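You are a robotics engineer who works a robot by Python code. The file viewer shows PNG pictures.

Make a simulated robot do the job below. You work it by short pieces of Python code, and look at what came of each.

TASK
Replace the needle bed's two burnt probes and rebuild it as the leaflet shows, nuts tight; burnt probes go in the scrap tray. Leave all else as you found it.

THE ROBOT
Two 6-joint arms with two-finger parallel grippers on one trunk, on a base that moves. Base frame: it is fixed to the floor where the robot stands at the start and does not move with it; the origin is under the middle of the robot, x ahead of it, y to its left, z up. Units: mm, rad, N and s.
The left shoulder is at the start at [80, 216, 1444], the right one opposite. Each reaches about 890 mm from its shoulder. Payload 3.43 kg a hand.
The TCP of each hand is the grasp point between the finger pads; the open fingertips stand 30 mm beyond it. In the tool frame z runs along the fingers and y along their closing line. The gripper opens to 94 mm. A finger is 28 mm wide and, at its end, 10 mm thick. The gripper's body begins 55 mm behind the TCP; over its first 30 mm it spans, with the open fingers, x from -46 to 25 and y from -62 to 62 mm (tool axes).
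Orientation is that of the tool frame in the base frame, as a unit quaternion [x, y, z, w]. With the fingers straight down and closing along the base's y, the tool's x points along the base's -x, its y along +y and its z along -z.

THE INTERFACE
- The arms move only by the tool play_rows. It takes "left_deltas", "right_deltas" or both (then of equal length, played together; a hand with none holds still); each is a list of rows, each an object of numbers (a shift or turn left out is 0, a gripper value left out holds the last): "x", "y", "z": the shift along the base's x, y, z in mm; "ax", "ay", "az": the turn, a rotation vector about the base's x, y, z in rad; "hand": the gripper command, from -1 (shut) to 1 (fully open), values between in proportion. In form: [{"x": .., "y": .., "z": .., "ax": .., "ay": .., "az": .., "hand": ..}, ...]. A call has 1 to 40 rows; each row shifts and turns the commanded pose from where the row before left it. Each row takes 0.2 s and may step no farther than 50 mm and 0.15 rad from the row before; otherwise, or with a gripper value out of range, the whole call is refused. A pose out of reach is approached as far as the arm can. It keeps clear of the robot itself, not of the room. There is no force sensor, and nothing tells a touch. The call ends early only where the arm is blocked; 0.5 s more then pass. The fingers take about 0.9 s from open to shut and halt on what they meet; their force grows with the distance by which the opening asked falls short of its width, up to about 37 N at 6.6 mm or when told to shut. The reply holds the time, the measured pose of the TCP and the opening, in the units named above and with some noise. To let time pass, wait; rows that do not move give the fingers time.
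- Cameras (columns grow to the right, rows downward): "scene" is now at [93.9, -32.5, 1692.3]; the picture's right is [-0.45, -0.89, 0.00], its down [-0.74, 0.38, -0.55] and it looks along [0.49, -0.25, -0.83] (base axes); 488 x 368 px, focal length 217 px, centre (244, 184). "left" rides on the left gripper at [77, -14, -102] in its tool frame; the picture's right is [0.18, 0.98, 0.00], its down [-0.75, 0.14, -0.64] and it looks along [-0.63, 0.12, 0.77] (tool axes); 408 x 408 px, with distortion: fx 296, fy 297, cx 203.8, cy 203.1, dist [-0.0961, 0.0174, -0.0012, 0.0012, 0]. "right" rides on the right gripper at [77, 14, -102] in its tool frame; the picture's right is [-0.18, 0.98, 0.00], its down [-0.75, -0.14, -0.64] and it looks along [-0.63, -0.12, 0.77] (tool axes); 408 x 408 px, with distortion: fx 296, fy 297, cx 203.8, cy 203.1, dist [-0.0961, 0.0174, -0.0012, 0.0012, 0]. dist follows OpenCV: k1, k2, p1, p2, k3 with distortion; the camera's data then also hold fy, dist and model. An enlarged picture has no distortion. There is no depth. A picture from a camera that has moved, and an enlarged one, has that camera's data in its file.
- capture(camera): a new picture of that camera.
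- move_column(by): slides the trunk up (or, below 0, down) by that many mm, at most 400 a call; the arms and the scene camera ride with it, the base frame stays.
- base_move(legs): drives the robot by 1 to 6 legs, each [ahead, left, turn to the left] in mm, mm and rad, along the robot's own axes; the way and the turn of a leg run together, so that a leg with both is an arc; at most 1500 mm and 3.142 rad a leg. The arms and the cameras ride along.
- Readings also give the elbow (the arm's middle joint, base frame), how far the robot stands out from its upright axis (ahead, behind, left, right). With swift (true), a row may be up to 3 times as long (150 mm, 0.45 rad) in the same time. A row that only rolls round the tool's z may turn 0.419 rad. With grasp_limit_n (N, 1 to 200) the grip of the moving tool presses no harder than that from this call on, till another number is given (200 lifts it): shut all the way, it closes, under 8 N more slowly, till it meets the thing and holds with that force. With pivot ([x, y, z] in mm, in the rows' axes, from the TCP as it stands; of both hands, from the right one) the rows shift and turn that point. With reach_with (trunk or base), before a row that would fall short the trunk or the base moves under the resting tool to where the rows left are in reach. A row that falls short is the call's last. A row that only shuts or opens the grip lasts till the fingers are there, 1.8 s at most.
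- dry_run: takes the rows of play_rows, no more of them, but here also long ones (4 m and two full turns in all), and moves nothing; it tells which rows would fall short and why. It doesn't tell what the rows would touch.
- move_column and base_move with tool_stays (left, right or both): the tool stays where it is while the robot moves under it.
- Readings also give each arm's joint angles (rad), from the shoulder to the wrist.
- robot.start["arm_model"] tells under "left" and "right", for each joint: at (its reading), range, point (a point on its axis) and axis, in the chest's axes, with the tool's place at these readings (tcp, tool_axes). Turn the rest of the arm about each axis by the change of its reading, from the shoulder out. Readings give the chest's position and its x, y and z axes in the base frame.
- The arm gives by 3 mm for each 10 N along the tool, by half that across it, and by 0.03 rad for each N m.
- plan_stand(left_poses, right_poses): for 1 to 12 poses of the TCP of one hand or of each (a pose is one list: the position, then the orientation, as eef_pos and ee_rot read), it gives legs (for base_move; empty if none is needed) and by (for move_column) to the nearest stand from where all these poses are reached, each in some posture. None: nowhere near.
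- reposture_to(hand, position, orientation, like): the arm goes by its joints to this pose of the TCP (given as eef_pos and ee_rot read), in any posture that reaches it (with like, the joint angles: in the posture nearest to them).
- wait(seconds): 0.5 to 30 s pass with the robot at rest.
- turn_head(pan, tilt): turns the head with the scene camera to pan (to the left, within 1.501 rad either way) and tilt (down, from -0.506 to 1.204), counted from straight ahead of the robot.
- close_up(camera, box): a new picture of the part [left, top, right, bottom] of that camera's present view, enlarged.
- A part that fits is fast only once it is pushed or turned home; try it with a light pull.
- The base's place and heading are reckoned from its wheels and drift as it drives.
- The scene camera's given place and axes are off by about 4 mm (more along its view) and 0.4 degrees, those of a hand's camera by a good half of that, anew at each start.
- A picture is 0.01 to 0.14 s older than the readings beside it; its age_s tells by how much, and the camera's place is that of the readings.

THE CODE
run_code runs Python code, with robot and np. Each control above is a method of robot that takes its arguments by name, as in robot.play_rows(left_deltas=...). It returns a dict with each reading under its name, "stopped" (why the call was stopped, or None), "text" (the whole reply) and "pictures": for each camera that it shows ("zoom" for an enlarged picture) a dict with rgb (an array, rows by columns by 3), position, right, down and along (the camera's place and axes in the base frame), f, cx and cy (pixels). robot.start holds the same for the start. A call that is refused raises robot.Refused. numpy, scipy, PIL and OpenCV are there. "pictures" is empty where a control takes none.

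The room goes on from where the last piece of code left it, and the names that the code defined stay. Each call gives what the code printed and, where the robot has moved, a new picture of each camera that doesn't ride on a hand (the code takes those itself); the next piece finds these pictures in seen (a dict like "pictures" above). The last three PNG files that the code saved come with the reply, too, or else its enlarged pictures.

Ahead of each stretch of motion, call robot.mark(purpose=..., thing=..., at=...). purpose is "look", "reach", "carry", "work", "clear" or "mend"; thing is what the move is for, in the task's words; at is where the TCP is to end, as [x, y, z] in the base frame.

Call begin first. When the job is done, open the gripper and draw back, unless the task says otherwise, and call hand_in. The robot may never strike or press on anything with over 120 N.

Request:
begin()

```text
The code runs in /workdir/runs/start0.
t: 0.0
left_eef_pos: [536.5, -95.5, 1049.6]
left_ee_rot: [0.001, 1.0, 0.001, 0.001]
left_finger_gap: 93.8
left_joint angles: [-0.597, 0.628, 0.0, 1.321, 0.0, -1.951, 0.597]
left_elbow: [282.9, 79.7, 1173.3]
right_eef_pos: [368.7, -501.1, 961.6]
right_ee_rot: [0.0, 1.0, 0.0, 0.0]
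right_finger_gap: 94.0
right_joint angles: [0.78, 0.162, 0.0, 1.759, 0.0, -1.922, -0.78]
right_elbow: [146.1, -283.8, 1094.1]
trunk travel left (down, up): [-775.0, 65.0]
robot x, y, heading: [-5.8, 0.4, 0.0]
stands out: [589.0, 332.0, 313.0, 564.0]
chest position: [1.0, -0.5, 1443.4]
chest axes: [[1.0, 0.0, -0.0002], [0.0, 1.0, 0.0001], [0.0002, -0.0001, 1.0]]
head pan, tilt: [-0.469, 0.984]
at 0 s; pictures: scene
```

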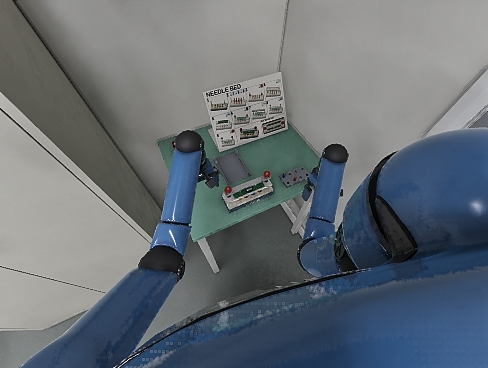

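```python
from PIL import Image
import numpy as np, json
def save(p,name,scale=1):
    im=Image.fromarray(np.asarray(p['rgb']).astype(np.uint8))
    if scale!=1: im=im.resize((int(im.width*scale),int(im.height*scale)),Image.LANCZOS)
    im.save(name)
r=robot.close_up(camera='scene',box=[195,65,295,155])
print(r['text']); p=r['pictures']['zoom']; print({k:(v if k!='rgb' else v.shape) for k,v in p.items()})
save(p,'a.png',2)
r=robot.close_up(camera='scene',box=[205,140,325,220])
p=r['pictures']['zoom'];save(p,'b.png',2)
print(robot.start.keys())
print(robot.start['arm_model'])
```

```text
4.09 times; it has an f, cx and cy of its own
{'position': array([  93.9,  -32.5, 1692.3]), 'right': array([-0.4531, -0.8915,  0.    ]), 'down': array([-0.7429,  0.3776, -0.5527]), 'along': array([ 0.4928, -0.2504, -0.8334]), 'f': 888.1, 'cx': 239.9, 'cy': 486.6, 'age_s': 0.019, 'rgb': (368, 488, 3)}
dict_keys(['stopped', 'text', 't', 'left_eef_pos', 'left_ee_rot', 'left_finger_gap', 'left_joint angles', 'left_elbow', 'right_eef_pos', 'right_ee_rot', 'right_finger_gap', 'right_joint angles', 'right_elbow', 'trunk travel left (down, up)', 'robot x, y, heading', 'stands out', 'chest position', 'chest axes', 'head pan, tilt', 'pictures', 'arm_model'])
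{'left': {'at': [-0.5976, 0.62884, 0.0, 1.32191, 0.0, -1.95075, 0.59743], 'range': [[-1.8675, 1.8675], [-1.15192, 2.16421], [0.0, 0.0], [0.03491, 2.56563], [-2.86234, 2.86234], [-2.00713, 2.00713], [-3.00197, 3.00197]], 'point': [[79.7, 215.8, 102.1], [79.7, 215.8, 0.2], [132.6, 179.8, -87.7], [280.7, 79.0, -271.1], [370.1, 18.1, -267.7], [535.8, -94.7, -187.6], [535.9, -94.7, -257.6]], 'axis': [[-0.0002, 0.0001, 1.0], [-0.5627, -0.8267, 0.0], [0.0, 0.0, 0.0], [-0.5627, -0.8267, 0.0], [-0.7676, 0.5225, -0.3711], [-0.5627, -0.8267, 0.0], [-0.0003, 0.0001, 1.0]], 'slides': [False, False, False, False, False, False, False], 'tcp': [535.9, -94.7, -392.6], 'tool_axes': [[-1.0, 0.0002, -0.0003], [0.0002, 1.0, -0.0001], [0.0003, -0.0001, -1.0]]}, 'right': {'at': [0.78103, 0.16214, 0.0, 1.75877, 0.0, -1.92108, -0.78086], 'range': [[-1.8675, 1.8675], [-1.15192, 2.16421], [0.0, 0.0], [0.03491, 2.56563], [-2.86234, 2.86234], [-2.00713, 2.00713], [-3.00197, 3.00197]], 'point': [[79.7, -215.4, 102.1], [79.7, -215.4, 0.3], [92.2, -227.8, -107.0], [147.3, -282.4, -351.4], [224.1, -358.5, -351.3], [368.1, -501.3, -277.2], [368.1, -501.3, -347.2]], 'axis': [[0.0002, -0.0001, -1.0], [-0.704, -0.7102, -0.0001], [0.0, 0.0, 0.0], [-0.704, -0.7102, -0.0001], [0.667, -0.6612, 0.3433], [-0.704, -0.7102, 0.0], [0.0001, -0.0001, -1.0]], 'slides': [False, False, False, False, False, False, False], 'tcp': [368.1, -501.3, -482.2], 'tool_axes': [[-1.0, 0.0001, -0.0001], [0.0001, 1.0, -0.0001], [0.0001, -0.0001, -1.0]]}}
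at 0 s; pictures: a.png, b.png
```

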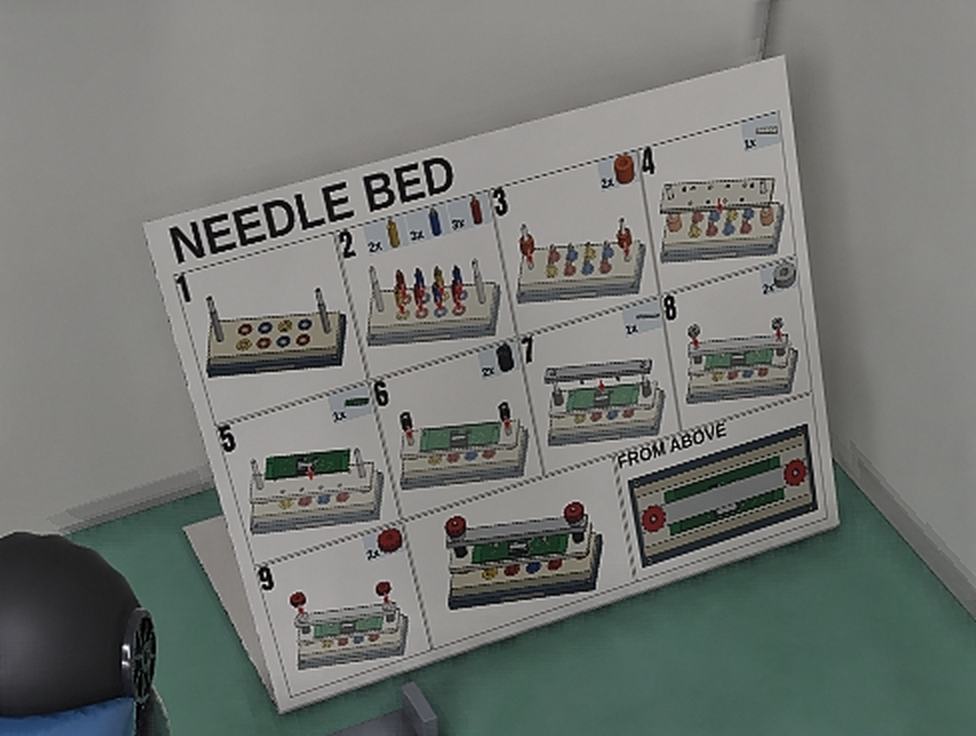

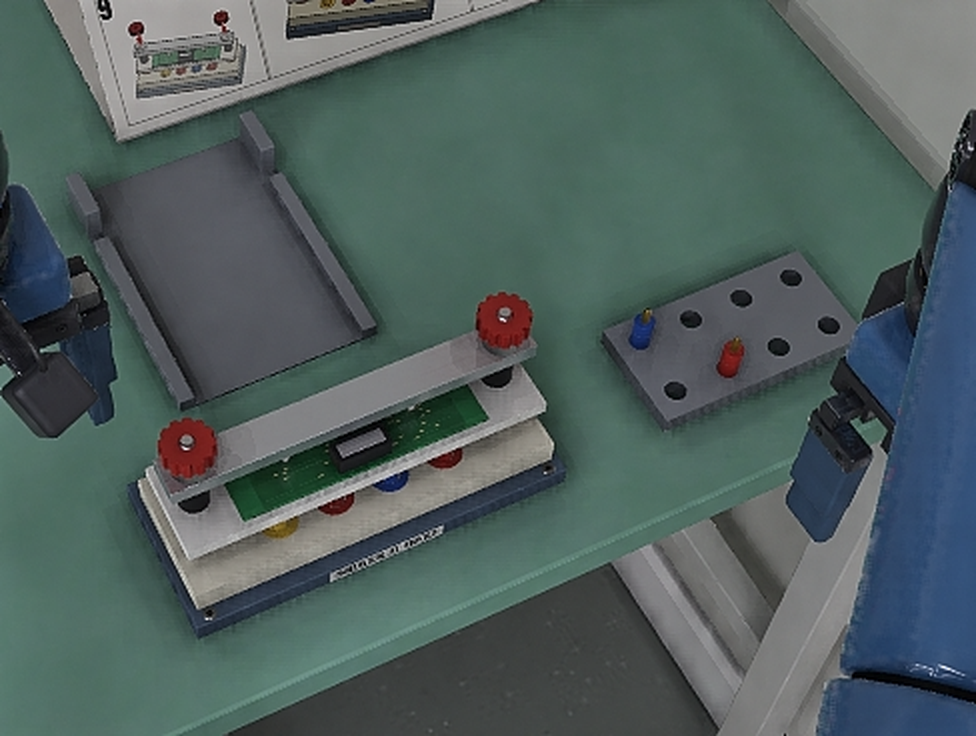

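```python
def zoom(cam,box,name,scale=2):
    r=robot.close_up(camera=cam,box=box); p=r['pictures']['zoom']; save(p,name,scale); return p
p1=zoom('scene',[205,80,255,118],'a.png',2.5)
p2=zoom('scene',[240,73,290,111],'b.png',2.5)
p3=zoom('scene',[210,108,260,146],'c.png',2.5)
```

```text
at 0 s; pictures: a.png, b.png, c.png
```

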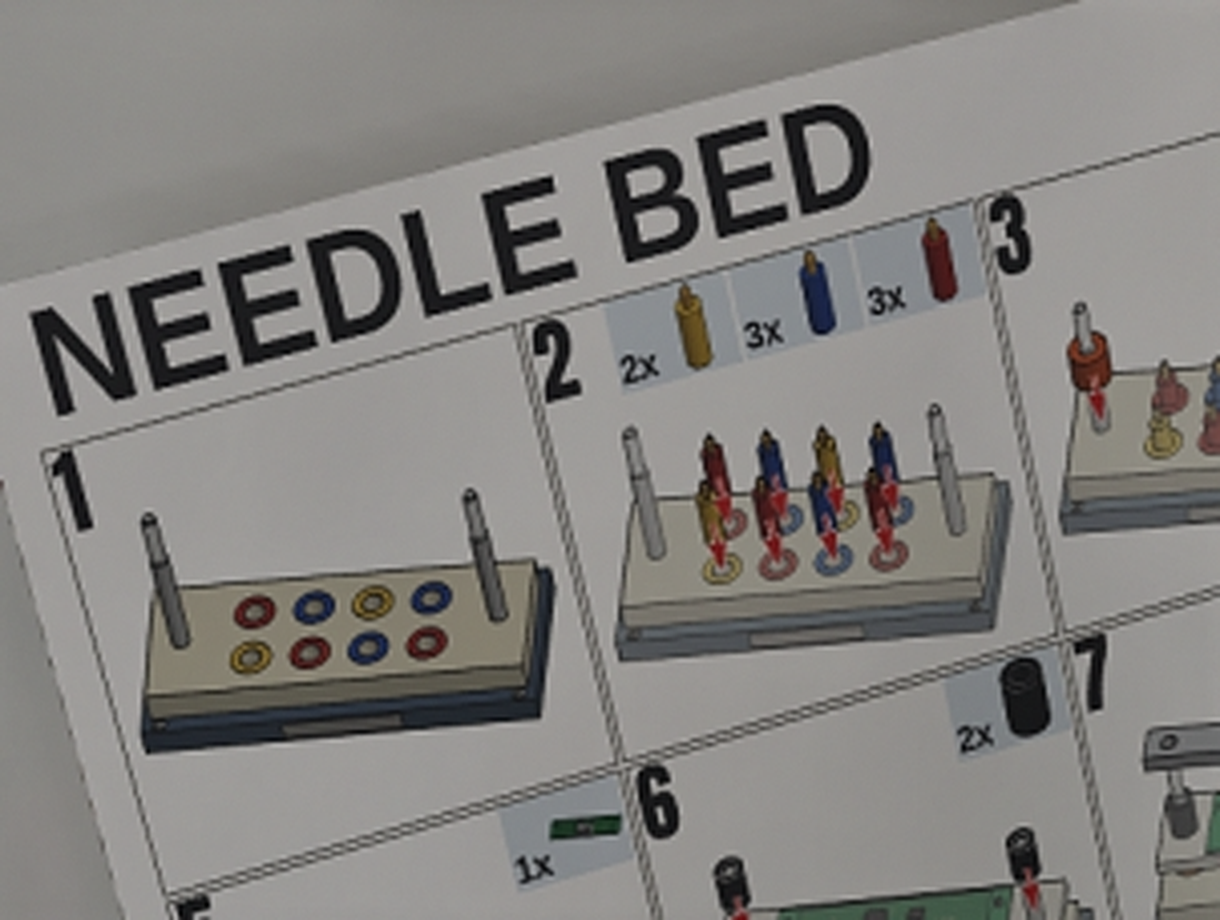

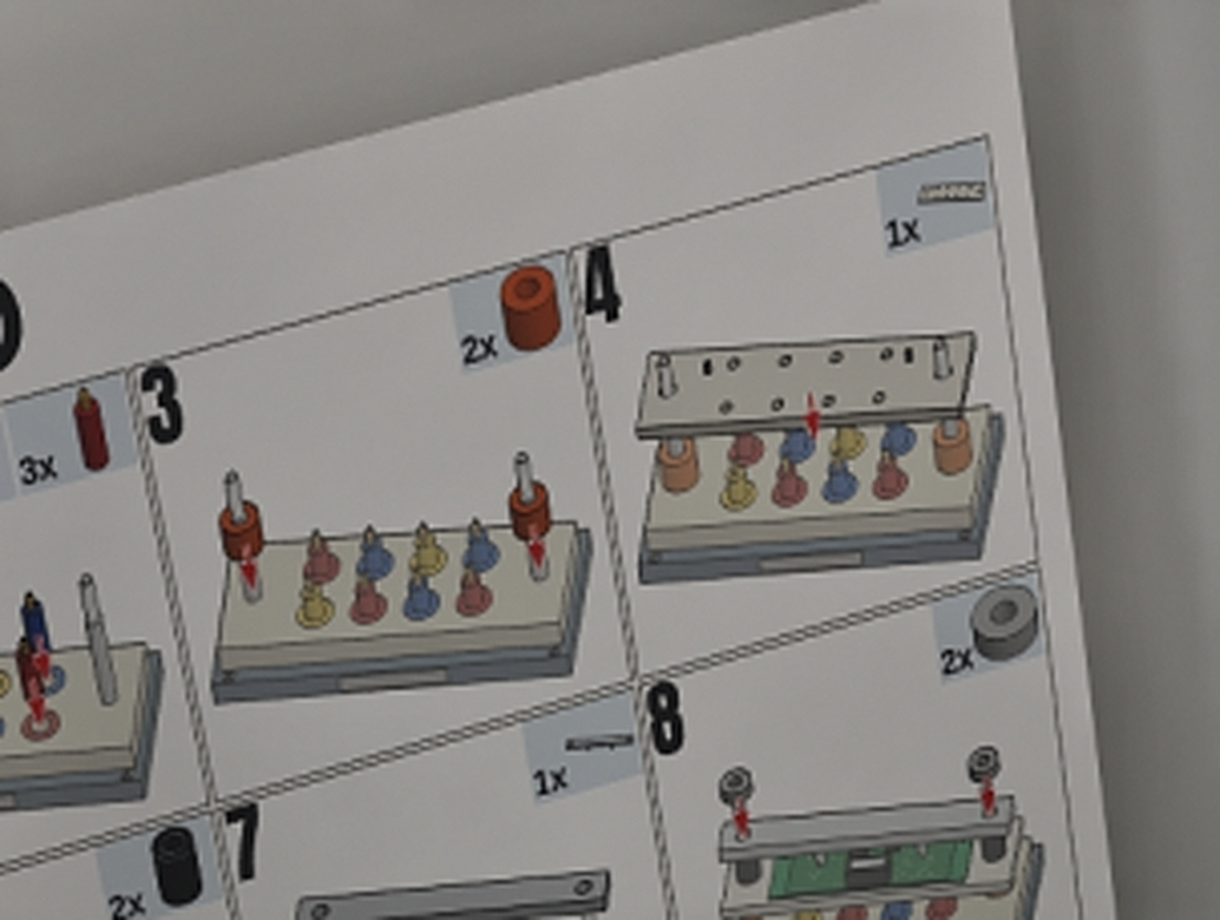

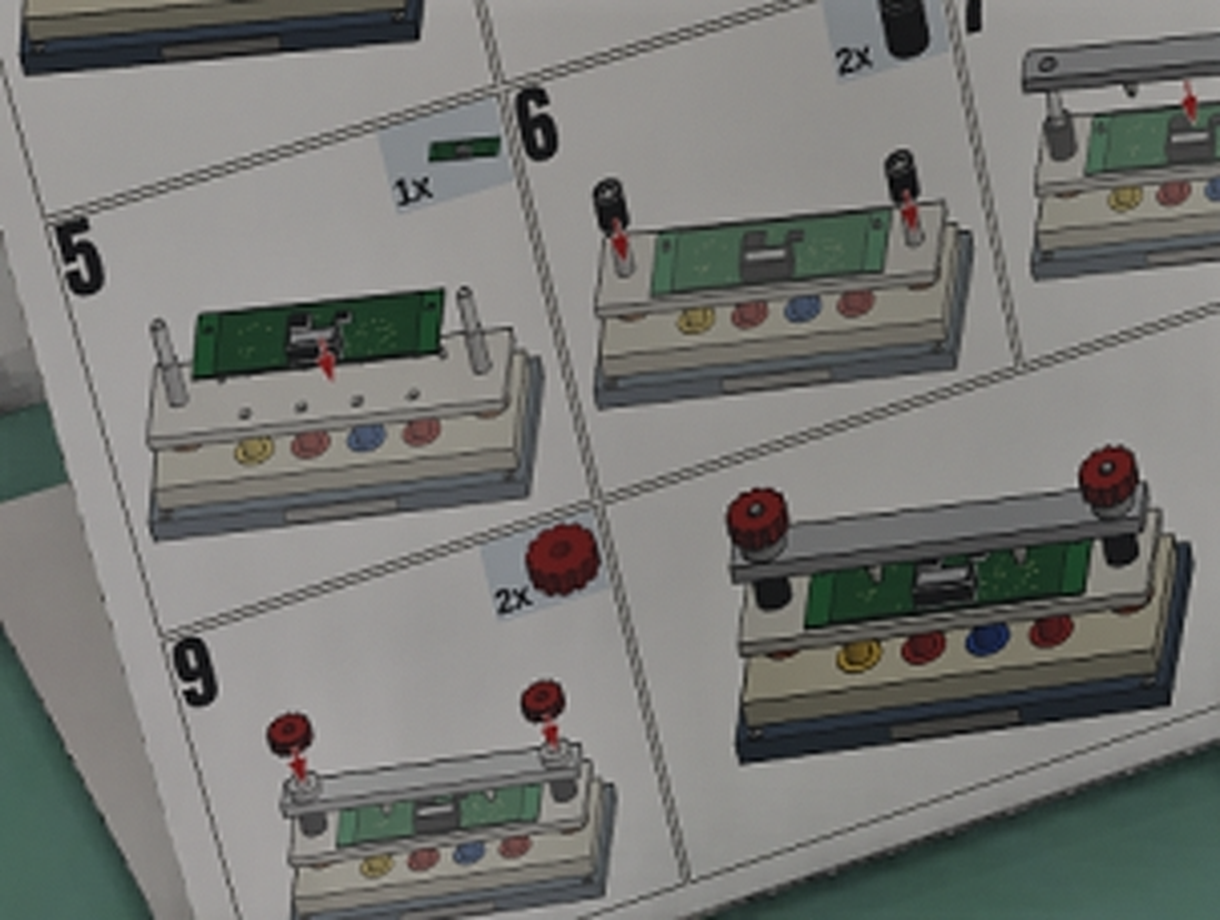

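```python
p1=zoom('scene',[240,105,290,143],'a.png',2.5)
r=robot.capture(camera='left'); print(r['pictures'].keys()); L0=r['pictures']['left']; save(L0,'b.png',2)
r=robot.capture(camera='right'); R0=r['pictures']['right']; save(R0,'c.png',2)
print({k:(v if k!='rgb' else v.shape) for k,v in L0.items()})
print({k:(v if k!='rgb' else v.shape) for k,v in R0.items()})
```

```text
dict_keys(['left'])
{'position': array([ 458.4, -107.5, 1152.8]), 'right': array([-1.836e-01,  9.830e-01, -8.000e-04]), 'down': array([0.7535, 0.1412, 0.6421]), 'along': array([ 0.6313,  0.1173, -0.7666]), 'f': 296.0, 'cx': 203.8, 'cy': 203.1, 'fy': 297.0, 'dist': array([-0.0961,  0.0174, -0.0012,  0.0012,  0.    ]), 'model': 'radial', 'age_s': 0.034, 'rgb': (408, 408, 3)}
{'position': array([ 290.4, -486.7, 1062.5]), 'right': array([1.832e-01, 9.831e-01, 3.000e-04]), 'down': array([ 0.7546, -0.1408,  0.6409]), 'along': array([ 0.6301, -0.1172, -0.7676]), 'f': 296.0, 'cx': 203.8, 'cy': 203.1, 'fy': 297.0, 'dist': array([-0.0961,  0.0174, -0.0012,  0.0012,  0.    ]), 'model': 'radial', 'age_s': 0.033, 'rgb': (408, 408, 3)}
at 0 s; pictures: a.png, b.png, c.png
```

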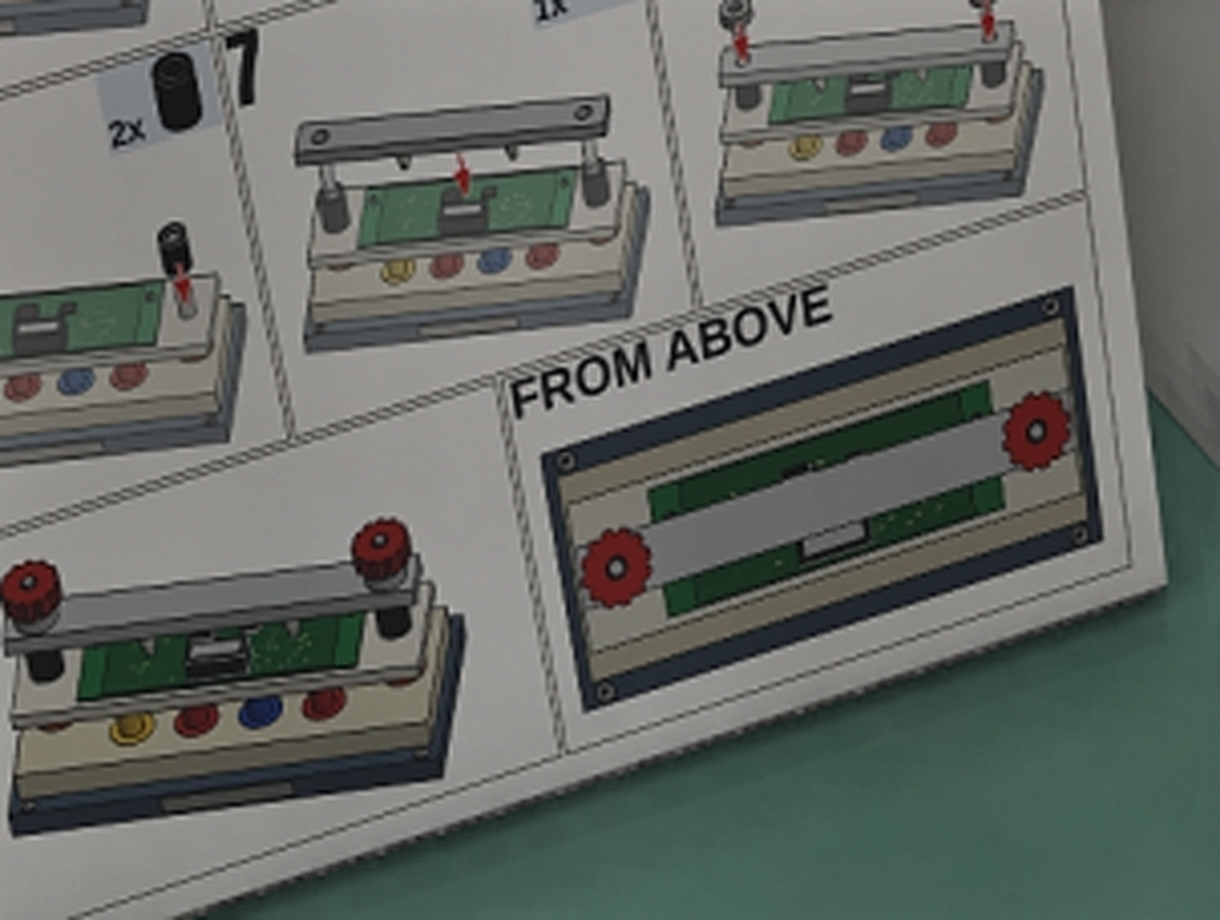

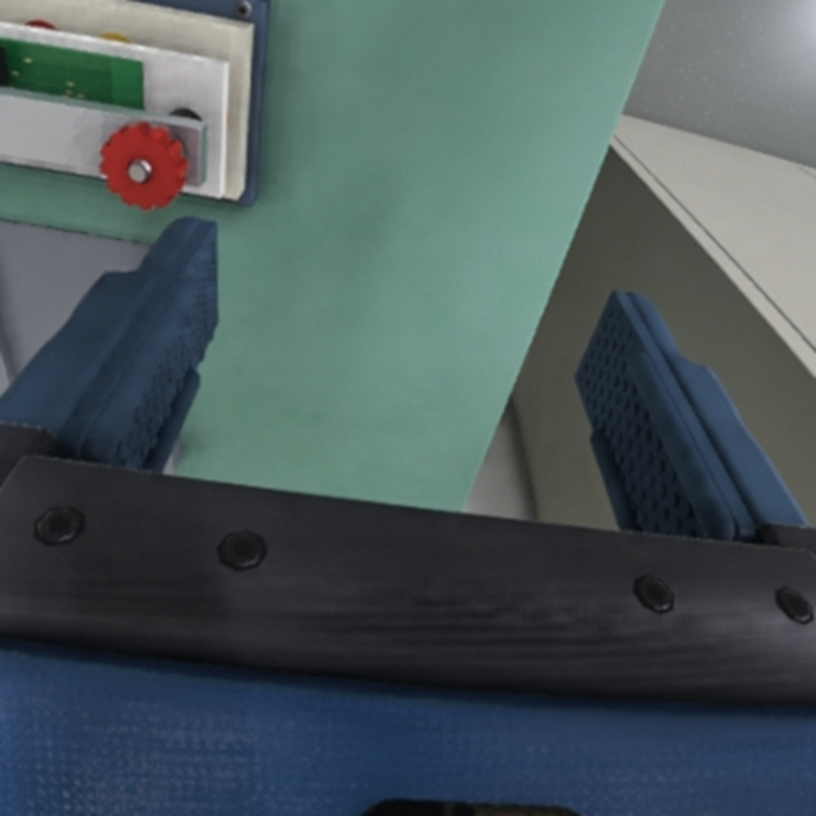

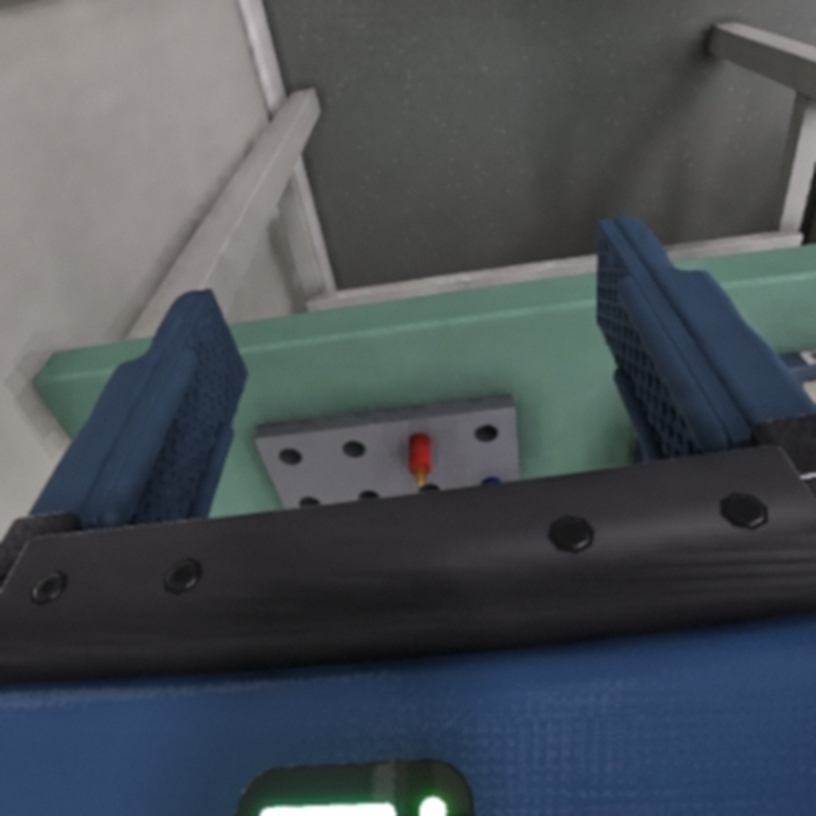

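```python
S1=zoom('scene',[145,110,265,200],'a.png',2.5)
S2=zoom('scene',[210,160,292,222],'b.png',2.5)
S3=zoom('scene',[150,100,350,280],'c.png',2.5)
```

```text
at 0 s; pictures: a.png, b.png, c.png
```

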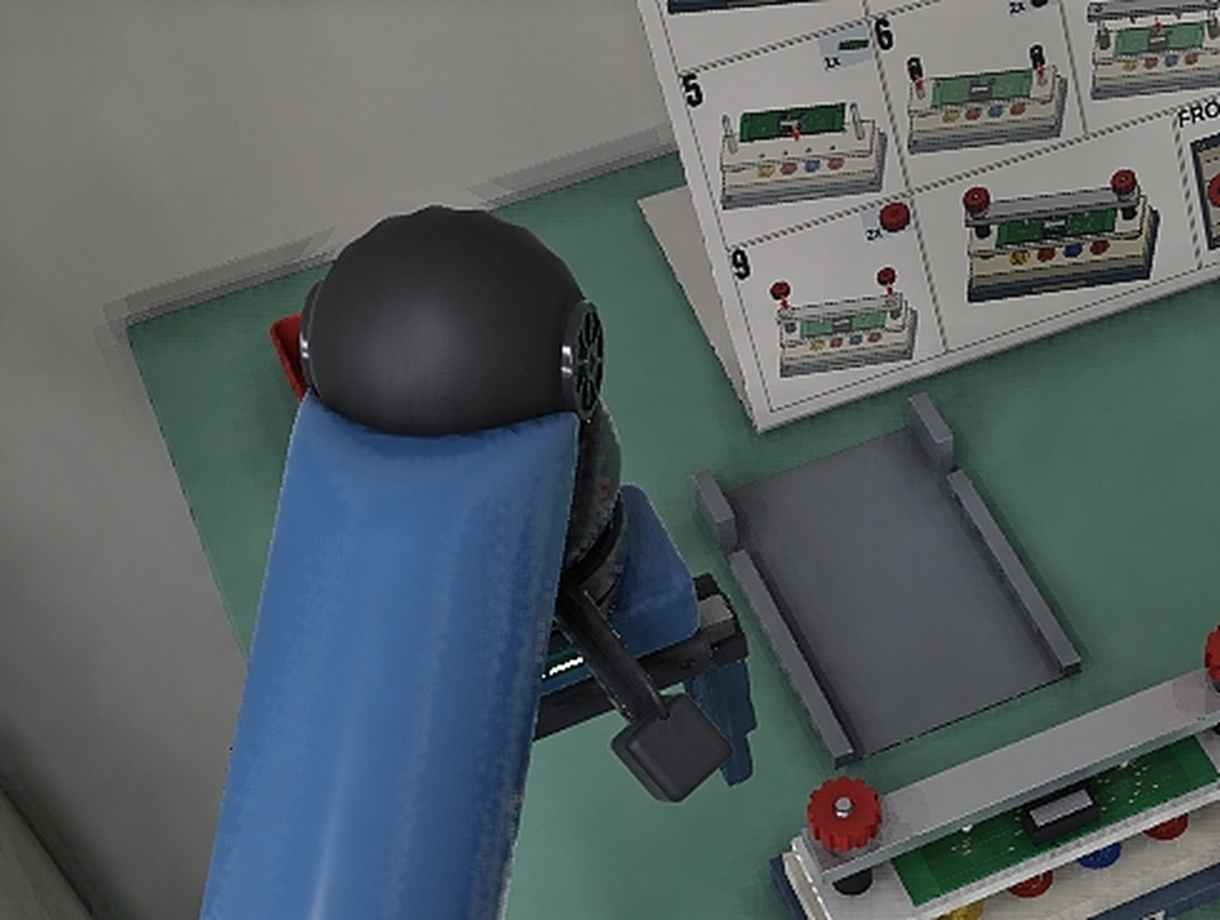

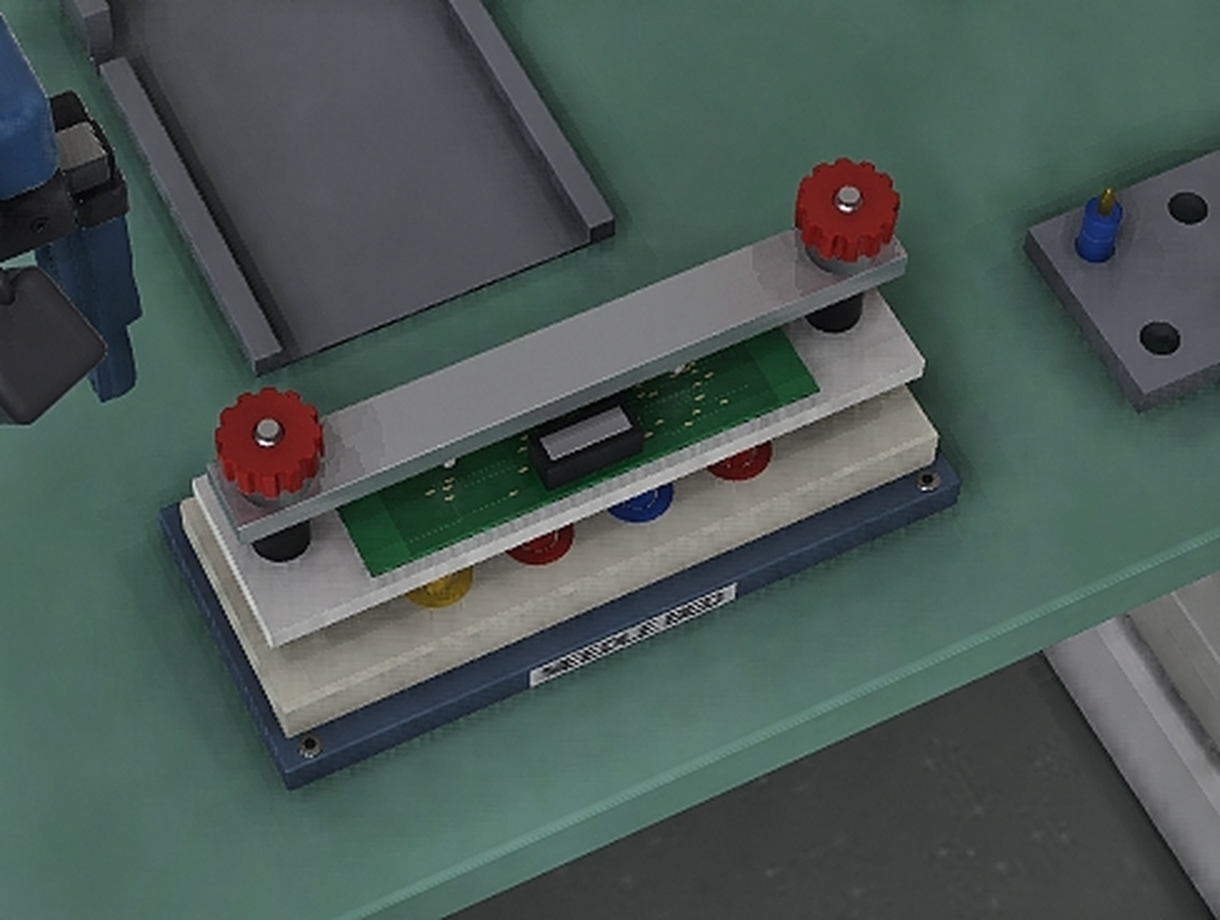

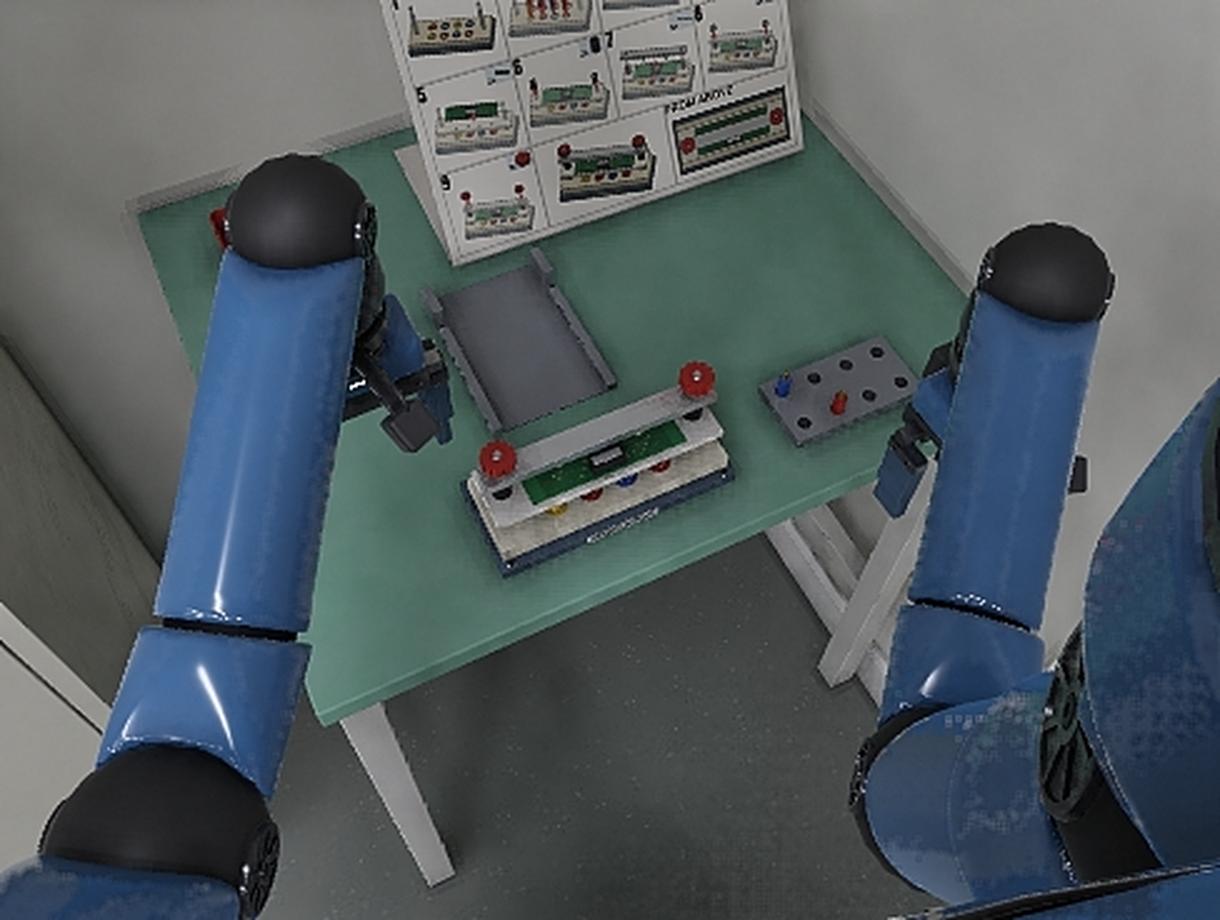

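```python
import cv2
from scipy.spatial.transform import Rotation as Rot
np.set_printoptions(precision=2,suppress=True,linewidth=150)
def camR(p):
    R=np.array([p['right'],p['down'],p['along']],float).T
    U,_,Vt=np.linalg.svd(R); return U@Vt
def ray(p,u,v,s=1):
    u=(u+0.5)/s-0.5; v=(v+0.5)/s-0.5
    fy=p.get('fy',p['f'])
    if 'dist' in p and p['dist'] is not None:
        K=np.array([[p['f'],0,p['cx']],[0,fy,p['cy']],[0,0,1]])
        x,y=cv2.undistortPoints(np.array([[[u,v]]],float),K,np.array(p['dist'],float))[0,0]
    else: x=(u-p['cx'])/p['f']; y=(v-p['cy'])/fy
    d=camR(p)@np.array([x,y,1.]); return np.array(p['position'],float),d/np.linalg.norm(d)
def proj(p,P,s=1):
    P=np.atleast_2d(np.array(P,float)); q=(P-np.array(p['position']))@camR(p)
    x=q[:,0]/q[:,2]; y=q[:,1]/q[:,2]; fy=p.get('fy',p['f'])
    if 'dist' in p and p['dist'] is not None:
        k1,k2,p1,p2,k3=p['dist']; r2=x*x+y*y; g=1+k1*r2+k2*r2**2+k3*r2**3
        x,y=x*g+2*p1*x*y+p2*(r2+2*x*x), y*g+p1*(r2+2*y*y)+2*p2*x*y
    o=np.c_[x*p['f']+p['cx'],y*fy+p['cy']]
    return np.squeeze((o+0.5)*s-0.5)
def onz(p,u,v,z,s=1):
    o,d=ray(p,u,v,s); return o+d*(z-o[2])/d[2]
def tri(*rs):
    A=np.zeros((3,3));b=np.zeros(3)
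    for o,d in rs:
        M=np.eye(3)-np.outer(d,d);A+=M;b+=M@o
    X=np.linalg.solve(A,b)
    return X,np.array([np.linalg.norm(np.cross(X-o,d)) for o,d in rs])
print('stud L',tri(ray(S2,267,429,2.5),ray(L0,140,171,2)))
print('screw',tri(ray(S2,309,745,2.5),ray(L0,243,9,2)))
print('plate corner',tri(ray(S2,273,637,2.5),ray(L0,224,62,2)))
print('pcb corner',tri(ray(S2,373,576,2.5),ray(L0,143,61,2)))
print('bar corner',tri(ray(S2,240,528,2.5),ray(L0,203,124,2)))
print('cream corner',tri(ray(S2,285,711,2.5),ray(L0,247,24,2)))
print('holder hole',tri(ray(S2,1160,338,2.5),ray(R0,486,433,2)))
print('holder corner',tri(ray(S2,1141,396,2.5),ray(R0,515,405,2)))
Lz=zoom('left',[0,0,140,140],'a.png',2.5)
Rz=zoom('right',[120,150,280,270],'b.png',2.5)
print(Lz['rgb'].shape,Lz['f'],Lz['cx'],Lz['cy'])
```

```text
stud L (array([ 536.49, -184.57,  957.15]), array([0.74, 0.74]))
screw (array([ 496.58, -173.52,  852.26]), array([0.84, 0.84]))
plate corner (array([ 510.72, -171.04,  895.84]), array([0.41, 0.41]))
pcb corner (array([ 515.39, -203.88,  895.87]), array([0.27, 0.27]))
bar corner (array([ 524.3 , -169.29,  935.35]), array([0.57, 0.57]))
cream corner (array([ 499.38, -167.82,  872.82]), array([0.11, 0.11]))
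holder hole (array([ 517.63, -485.73,  820.78]), array([1.99, 1.99]))
holder corner (array([ 501.66, -468.34,  819.72]), array([2.26, 2.26]))
(408, 408, 3) 758.9 572.9 568.6
at 0 s; pictures: a.png, b.png
```

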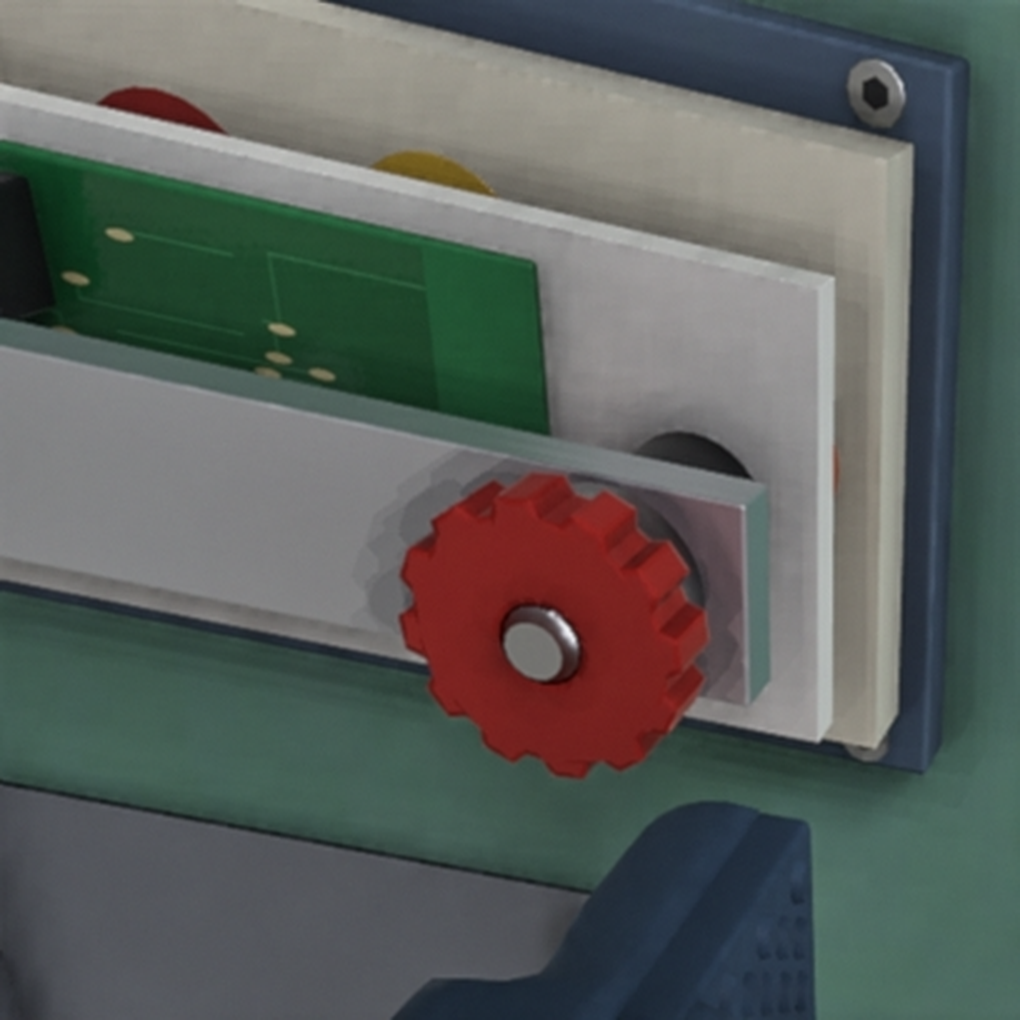

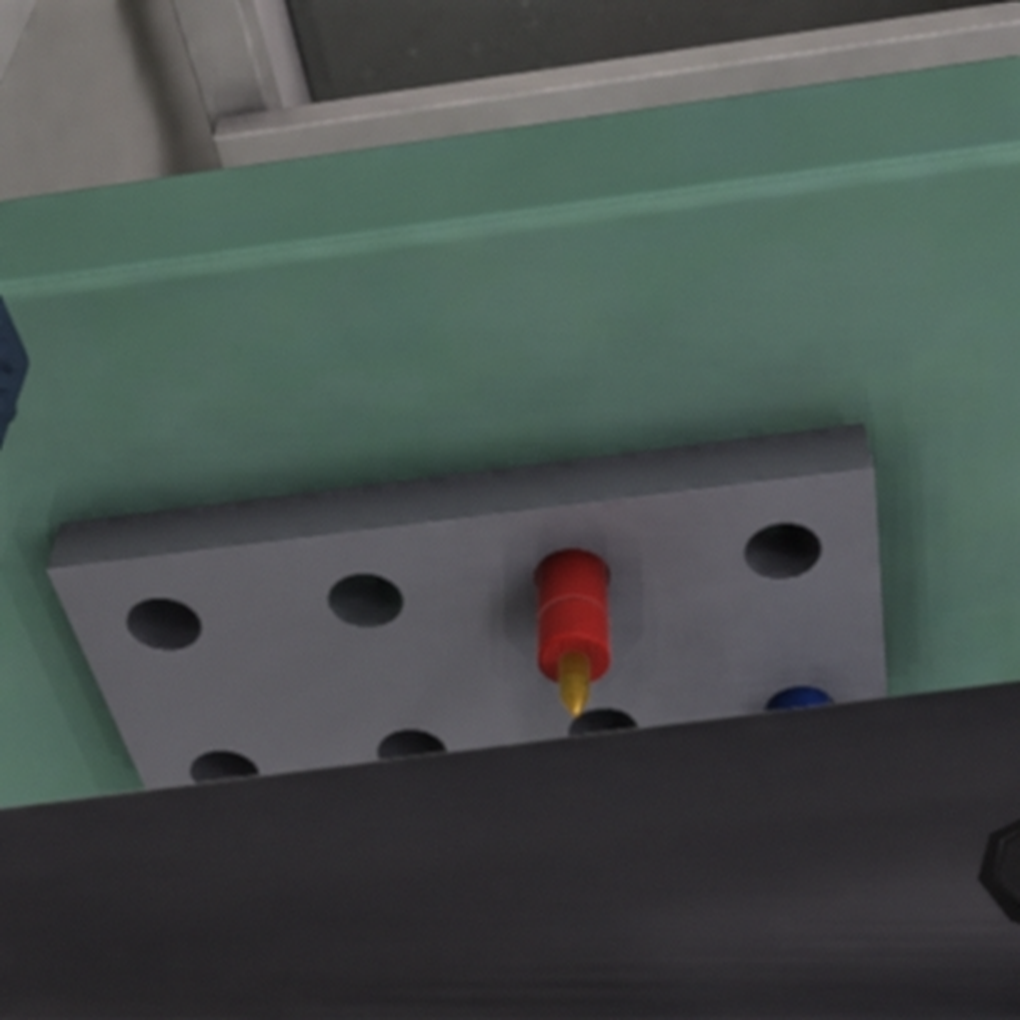

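```python
print('studR',onz(S2,848,196,957,2.5))
print('screws',onz(S2,309,745,852,2.5),onz(S2,927,481,852,2.5))
print('plate',[onz(S2,*q,896,2.5) for q in [(273,637),(924,362),(192,482)]])
print('pcb',[onz(S2,*q,897,2.5) for q in [(373,576),(820,388)]])
print('bar',[onz(S2,*q,935.5,2.5) for q in [(240,528),(906,256),(207,466)]])
print('blue base bottom',tri(ray(S2,290,791,2.5),ray(Lz,968,62,2.5)))
print('rest',[onz(S1,*q,848,2.5) for q in [(838,757),(856,750),(1066,668),(1080,662),(728,556),(744,551),(948,476),(962,470)]])
print('rest high',[onz(S1,*q,868,2.5) for q in [(692,476),(709,471),(718,523),(735,517),(908,398),(925,393),(938,443),(953,437)]])
print('table',[onz(S3,*q,840,2.5) for q in [(322,715),(137,213),(870,478),(810,112),(965,290)]])
print('leaflet',[onz(S3,*q,840,2.5) for q in [(455,266),(803,148),(395,150)]])
print('tray',[onz(S1,*q,865,2.5) for q in [(272,322),(300,395)]])
print('holder',[onz(S3,*q,852,2.5) for q in [(758,387),(797,440),(884,336),(782,392),(804,423),(838,410),(870,395),(901,382),(814,378),(846,365),(877,352)]])
print('holder R',[onz(Rz,*q,852,2.5) for q in [(873,466),(48,571),(783,550),(573,576),(366,599),(164,623)]])
print(robot.start['text'])
```

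```text
studR [ 533.68 -364.3   957.  ]
screws [ 496.49 -172.73  852.  ] [ 492.22 -378.65  852.  ]
plate [array([ 510.49, -170.61,  896.  ]), array([ 507.19, -381.07,  896.  ]), array([ 567.34, -170.95,  896.  ])]
pcb [array([ 514.97, -203.88,  897.  ]), array([ 512.66, -348.61,  897.  ])]
bar [array([ 524.52, -169.8 ,  935.5 ]), array([ 520.45, -378.06,  935.5 ]), array([ 546.71, -169.86,  935.5 ])]
blue base bottom (array([ 493.54, -164.95,  835.33]), array([0.73, 0.73]))
rest [array([ 627.55, -216.62,  848.  ]), array([ 627.32, -225.6 ,  848.  ]), array([ 624.68, -333.29,  848.  ]), array([ 624.77, -340.81,  848.  ]), array([ 759.04, -217.63,  848.  ]), array([ 758.37, -225.82,  848.  ]), array([ 756.32, -335.85,  848.  ]), array([ 756.68, -343.85,  848.  ])]
rest high [array([ 797.36, -217.06,  868.  ]), array([ 796.56, -225.71,  868.  ]), array([ 764.19, -216.87,  868.  ]), array([ 763.93, -225.64,  868.  ]), array([ 795.79, -333.32,  868.  ]), array([ 794.96, -342.4 ,  868.  ]), array([ 762.07, -333.66,  868.  ]), array([ 762.24, -342.  ,  868.  ])]
table [array([449.85,  14.47, 840.  ]), array([1056.09,    4.59,  840.  ]), array([ 434.17, -496.77,  840.  ]), array([ 866.25, -718.48,  840.  ]), array([ 573.03, -710.22,  840.  ])]
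leaflet [array([ 834.9 , -265.85,  840.  ]), array([ 820.15, -678.76,  840.  ]), array([1022.02, -274.55,  840.  ])]
tray [array([994.98, -64.1 , 865.  ]), array([939.08, -62.01, 865.  ])]
holder [array([ 558.44, -454.73,  852.  ]), array([ 492.31, -454.76,  852.  ]), array([ 554.96, -595.  ,  852.  ]), array([ 543.46, -471.57,  852.  ]), array([ 505.  , -470.62,  852.  ]), array([ 502.95, -506.44,  852.  ]), array([ 503.58, -542.5 ,  852.  ]), array([ 502.75, -577.01,  852.  ]), array([ 543.5 , -507.06,  852.  ]), array([ 542.56, -542.5 ,  852.  ]), array([ 542.03, -577.66,  852.  ])]
holder R [array([ 472.34, -470.04,  852.  ]), array([ 470.19, -596.78,  852.  ]), array([ 486.63, -484.73,  852.  ]), array([ 486.11, -517.24,  852.  ]), array([ 485.03, -549.94,  852.  ]), array([ 484.28, -582.64,  852.  ])]
t: 0.0
left_eef_pos: [536.5, -95.5, 1049.6]
left_ee_rot: [0.001, 1.0, 0.001, 0.001]
left_finger_gap: 93.8
left_joint angles: [-0.597, 0.628, 0.0, 1.321, 0.0, -1.951, 0.597]
left_elbow: [282.9, 79.7, 1173.3]
right_eef_pos: [368.7, -501.1, 961.6]
right_ee_rot: [0.0, 1.0, 0.0, 0.0]
right_finger_gap: 94.0
right_joint angles: [0.78, 0.162, 0.0, 1.759, 0.0, -1.922, -0.78]
right_elbow: [146.1, -283.8, 1094.1]
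trunk travel left (down, up): [-775.0, 65.0]
robot x, y, heading: [-5.8, 0.4, 0.0]
stands out: [589.0, 332.0, 313.0, 564.0]
chest position: [1.0, -0.5, 1443.4]
chest axes: [[1.0, 0.0, -0.0002], [0.0, 1.0, 0.0001], [0.0002, -0.0001, 1.0]]
head pan, tilt: [-0.469, 0.984]
at 0 s; pictures: none, as the robot has not moved
```

```python
AM=robot.start['arm_model']
def fk(side,q):
    m=AM[side]; R=np.eye(3); t=np.zeros(3); pts=[]
    for i in range(7):
        a=np.array(m['axis'][i]); p=np.array(m['point'][i]); pts.append(R@p+t)
        if np.linalg.norm(a)<.5: continue
        Ri=Rot.from_rotvec(a/np.linalg.norm(a)*(q[i]-m['at'][i])).as_matrix()
        t=R@(p-Ri@p)+t; R=R@Ri
    return R@np.array(m['tcp'])+t, R@np.array(m['tool_axes']).T, pts
# planar reach with tool pitched by th from straight down
from scipy.optimize import least_squares
def planar(r,dz,th=0):
    def f(x):
        P,R,_=fk('right',[0,x[0],0,x[1],0,x[2],0]); return [P[0]-79.7-r,P[2]-dz,300*(np.arctan2(R[0,2],-R[2,2])-th)]
    s=least_squares(f,[0.4,1.4,-1.8],bounds=([-1.15,0.035,-2.007],[2.16,2.565,2.007]))
    return s.x if s.cost<0.1 else None
for dz in range(-650,-250,40):
    ok=[r for r in range(150,760,10) if planar(r,dz) is not None]
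    print(dz,(ok[0],ok[-1],len(ok)) if ok else None)
print('legs',onz(S3,432,886,0,2.5),onz(S3,455,876,0,2.5),onz(S3,832,686,0,2.5),onz(S3,818,668,0,2.5))
print('table',[onz(S3,*q,825,2.5) for q in [(322,715),(137,213),(870,478),(810,112),(965,290)]])
print('tray',[onz(S1,*q,850,2.5) for q in [(272,322),(300,395)]])
Z=zoom('scene',[290,160,335,210],'a.png',2.5)
Z=zoom('scene',[185,150,235,195],'b.png',2.5)
```

```text
-650 (150, 510, 37)
-610 (150, 550, 41)
-570 (150, 570, 43)
-530 (150, 600, 46)
-490 (150, 620, 48)
-450 (150, 630, 27)
-410 (510, 650, 15)
-370 (560, 660, 11)
-330 (590, 670, 9)
-290 (620, 670, 6)
legs [489.62   5.13   0.  ] [487.16 -29.77   0.  ] [ 478.82 -676.61    0.  ] [ 514.03 -673.57    0.  ]
table [array([456.12,  15.3 , 825.  ]), array([1073.02,    5.24,  825.  ]), array([ 440.15, -504.95,  825.  ]), array([ 879.84, -730.56,  825.  ]), array([ 581.46, -722.14,  825.  ])]
tray [array([1011.32,  -64.67,  850.  ]), array([954.4 , -62.54, 850.  ])]
at 0 s; pictures: a.png, b.png
```

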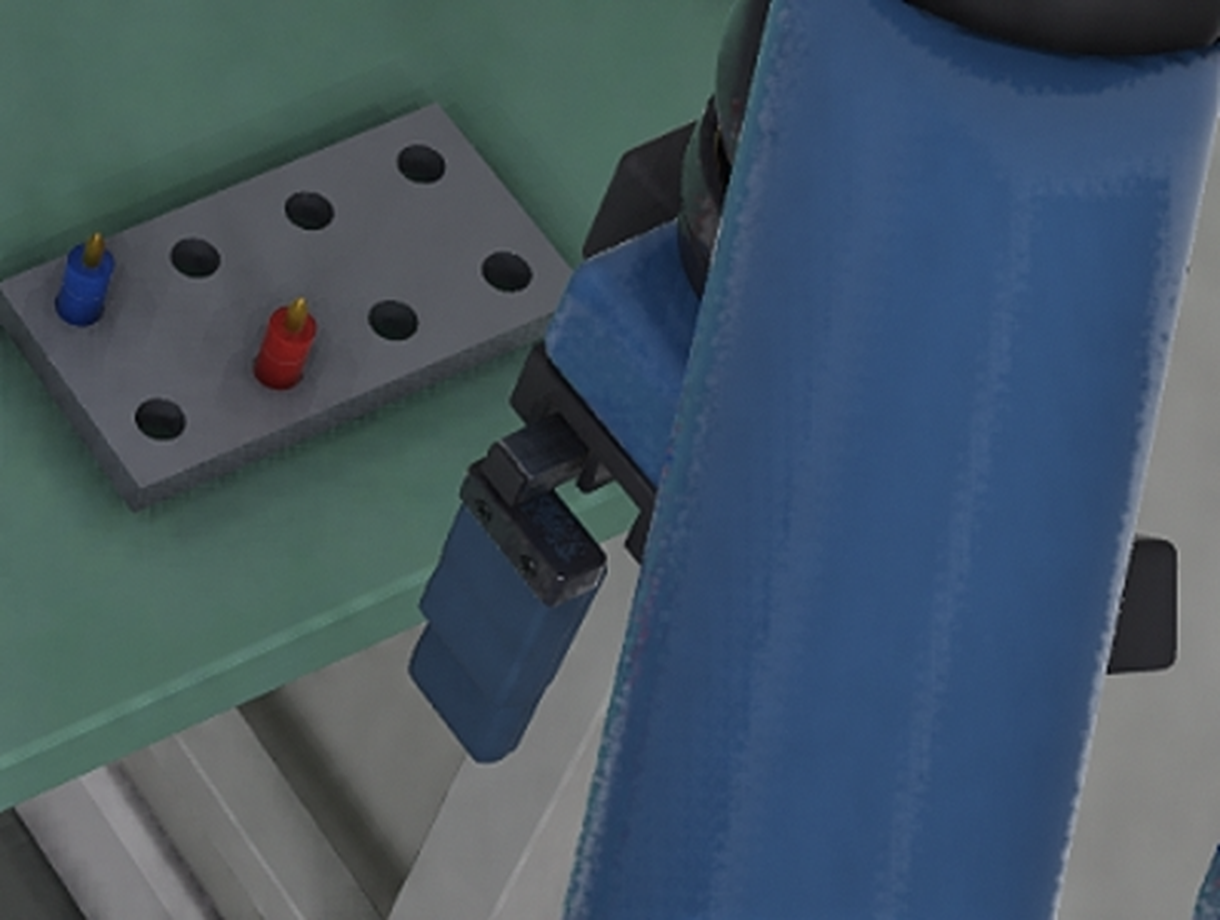

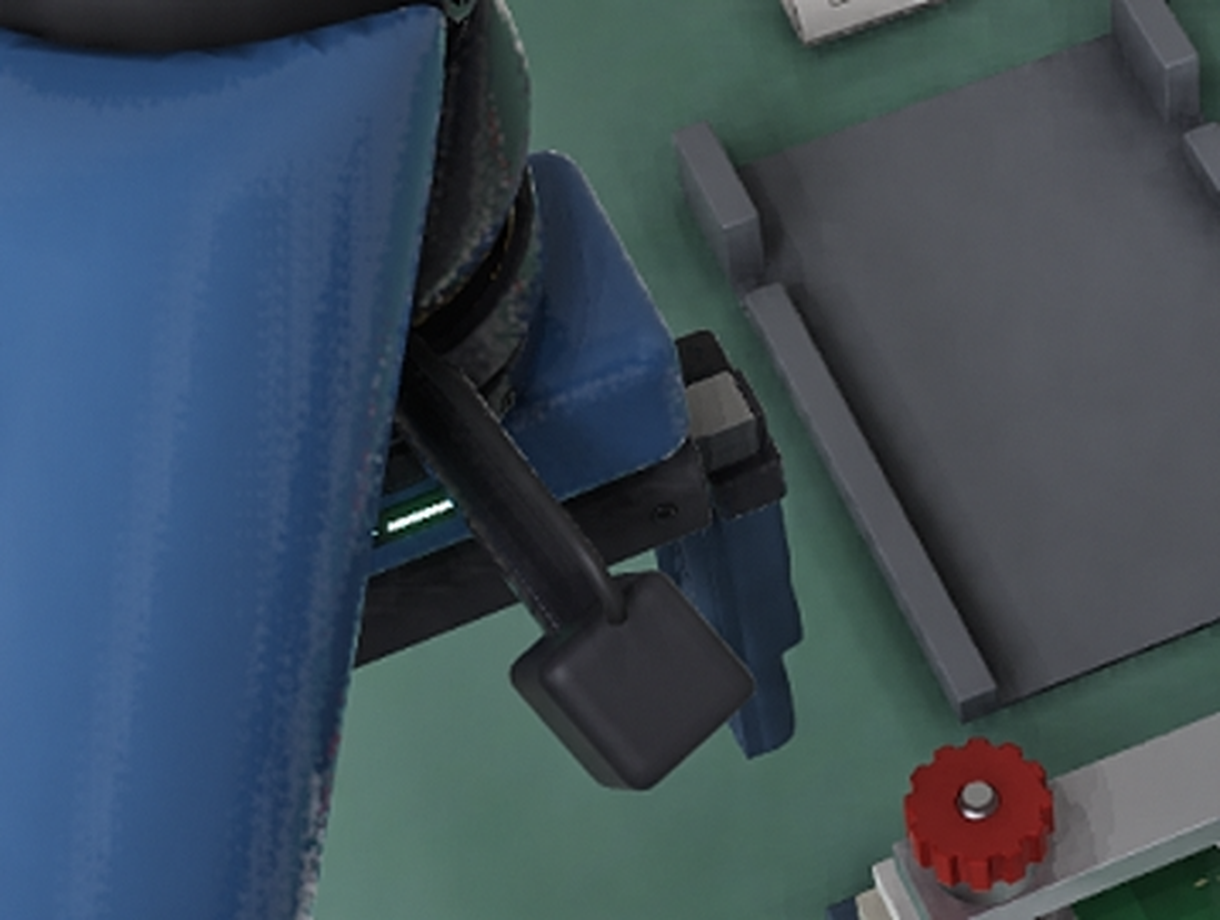

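```python
S0=robot.start['pictures']['scene']
print('floor pts L0',[onz(L0,*q,0,2) for q in [(610,148),(622,114),(816,168),(513,400)]])
print('floor pts S0',[onz(S0,*q,0) for q in [(0,355),(40,332),(85,312)]])
Z=zoom('scene',[0,120,240,368],'a.png',2.5)
Zl=zoom('left',[204,0,408,270],'b.png',2.5)
dn=[0,1,0,0]
for P in [[[535,-185,1000],[535,-365,1000],[535,-275,900]],[[535,-185,1000],[535,-365,1000],[535,-275,900],[680,-285,865]],[[790,-285,875]],[[900,-120,900]],[[950,-120,900]]]:
    try:
        r=robot.plan_stand(right_poses=[list(p)+dn for p in P]); print(P,r['text'])
    except Exception as e: print(e)
```

```text
floor pts L0 [array([709.86, 328.17,   0.  ]), array([647.04, 327.03,   0.  ]), array([654.52, 750.88,   0.  ]), array([1337.47,  324.88,    0.  ])]
floor pts S0 [array([ 650.01, 1366.1 ,    0.  ]), array([ 670.24, 1148.2 ,    0.  ]), array([658.37, 879.61,   0.  ])]
[[535, -185, 1000], [535, -365, 1000], [535, -275, 900]] legs: []
by: 0.0
[[535, -185, 1000], [535, -365, 1000], [535, -275, 900], [680, -285, 865]] legs: None
by: None
[[790, -285, 875]] legs: [[150.0, -75.0, 0.0], [0.0, 0.0, 0.524]]
by: -100.0
[[900, -120, 900]] legs: [[300.0, 300.0, 0.0], [0.0, 0.0, 0.524]]
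by: -100.0
[[950, -120, 900]] legs: [[225.0, -225.0, 0.0], [0.0, 0.0, 1.047]]
by: -100.0
at 0 s; pictures: scene, a.png, b.png
```

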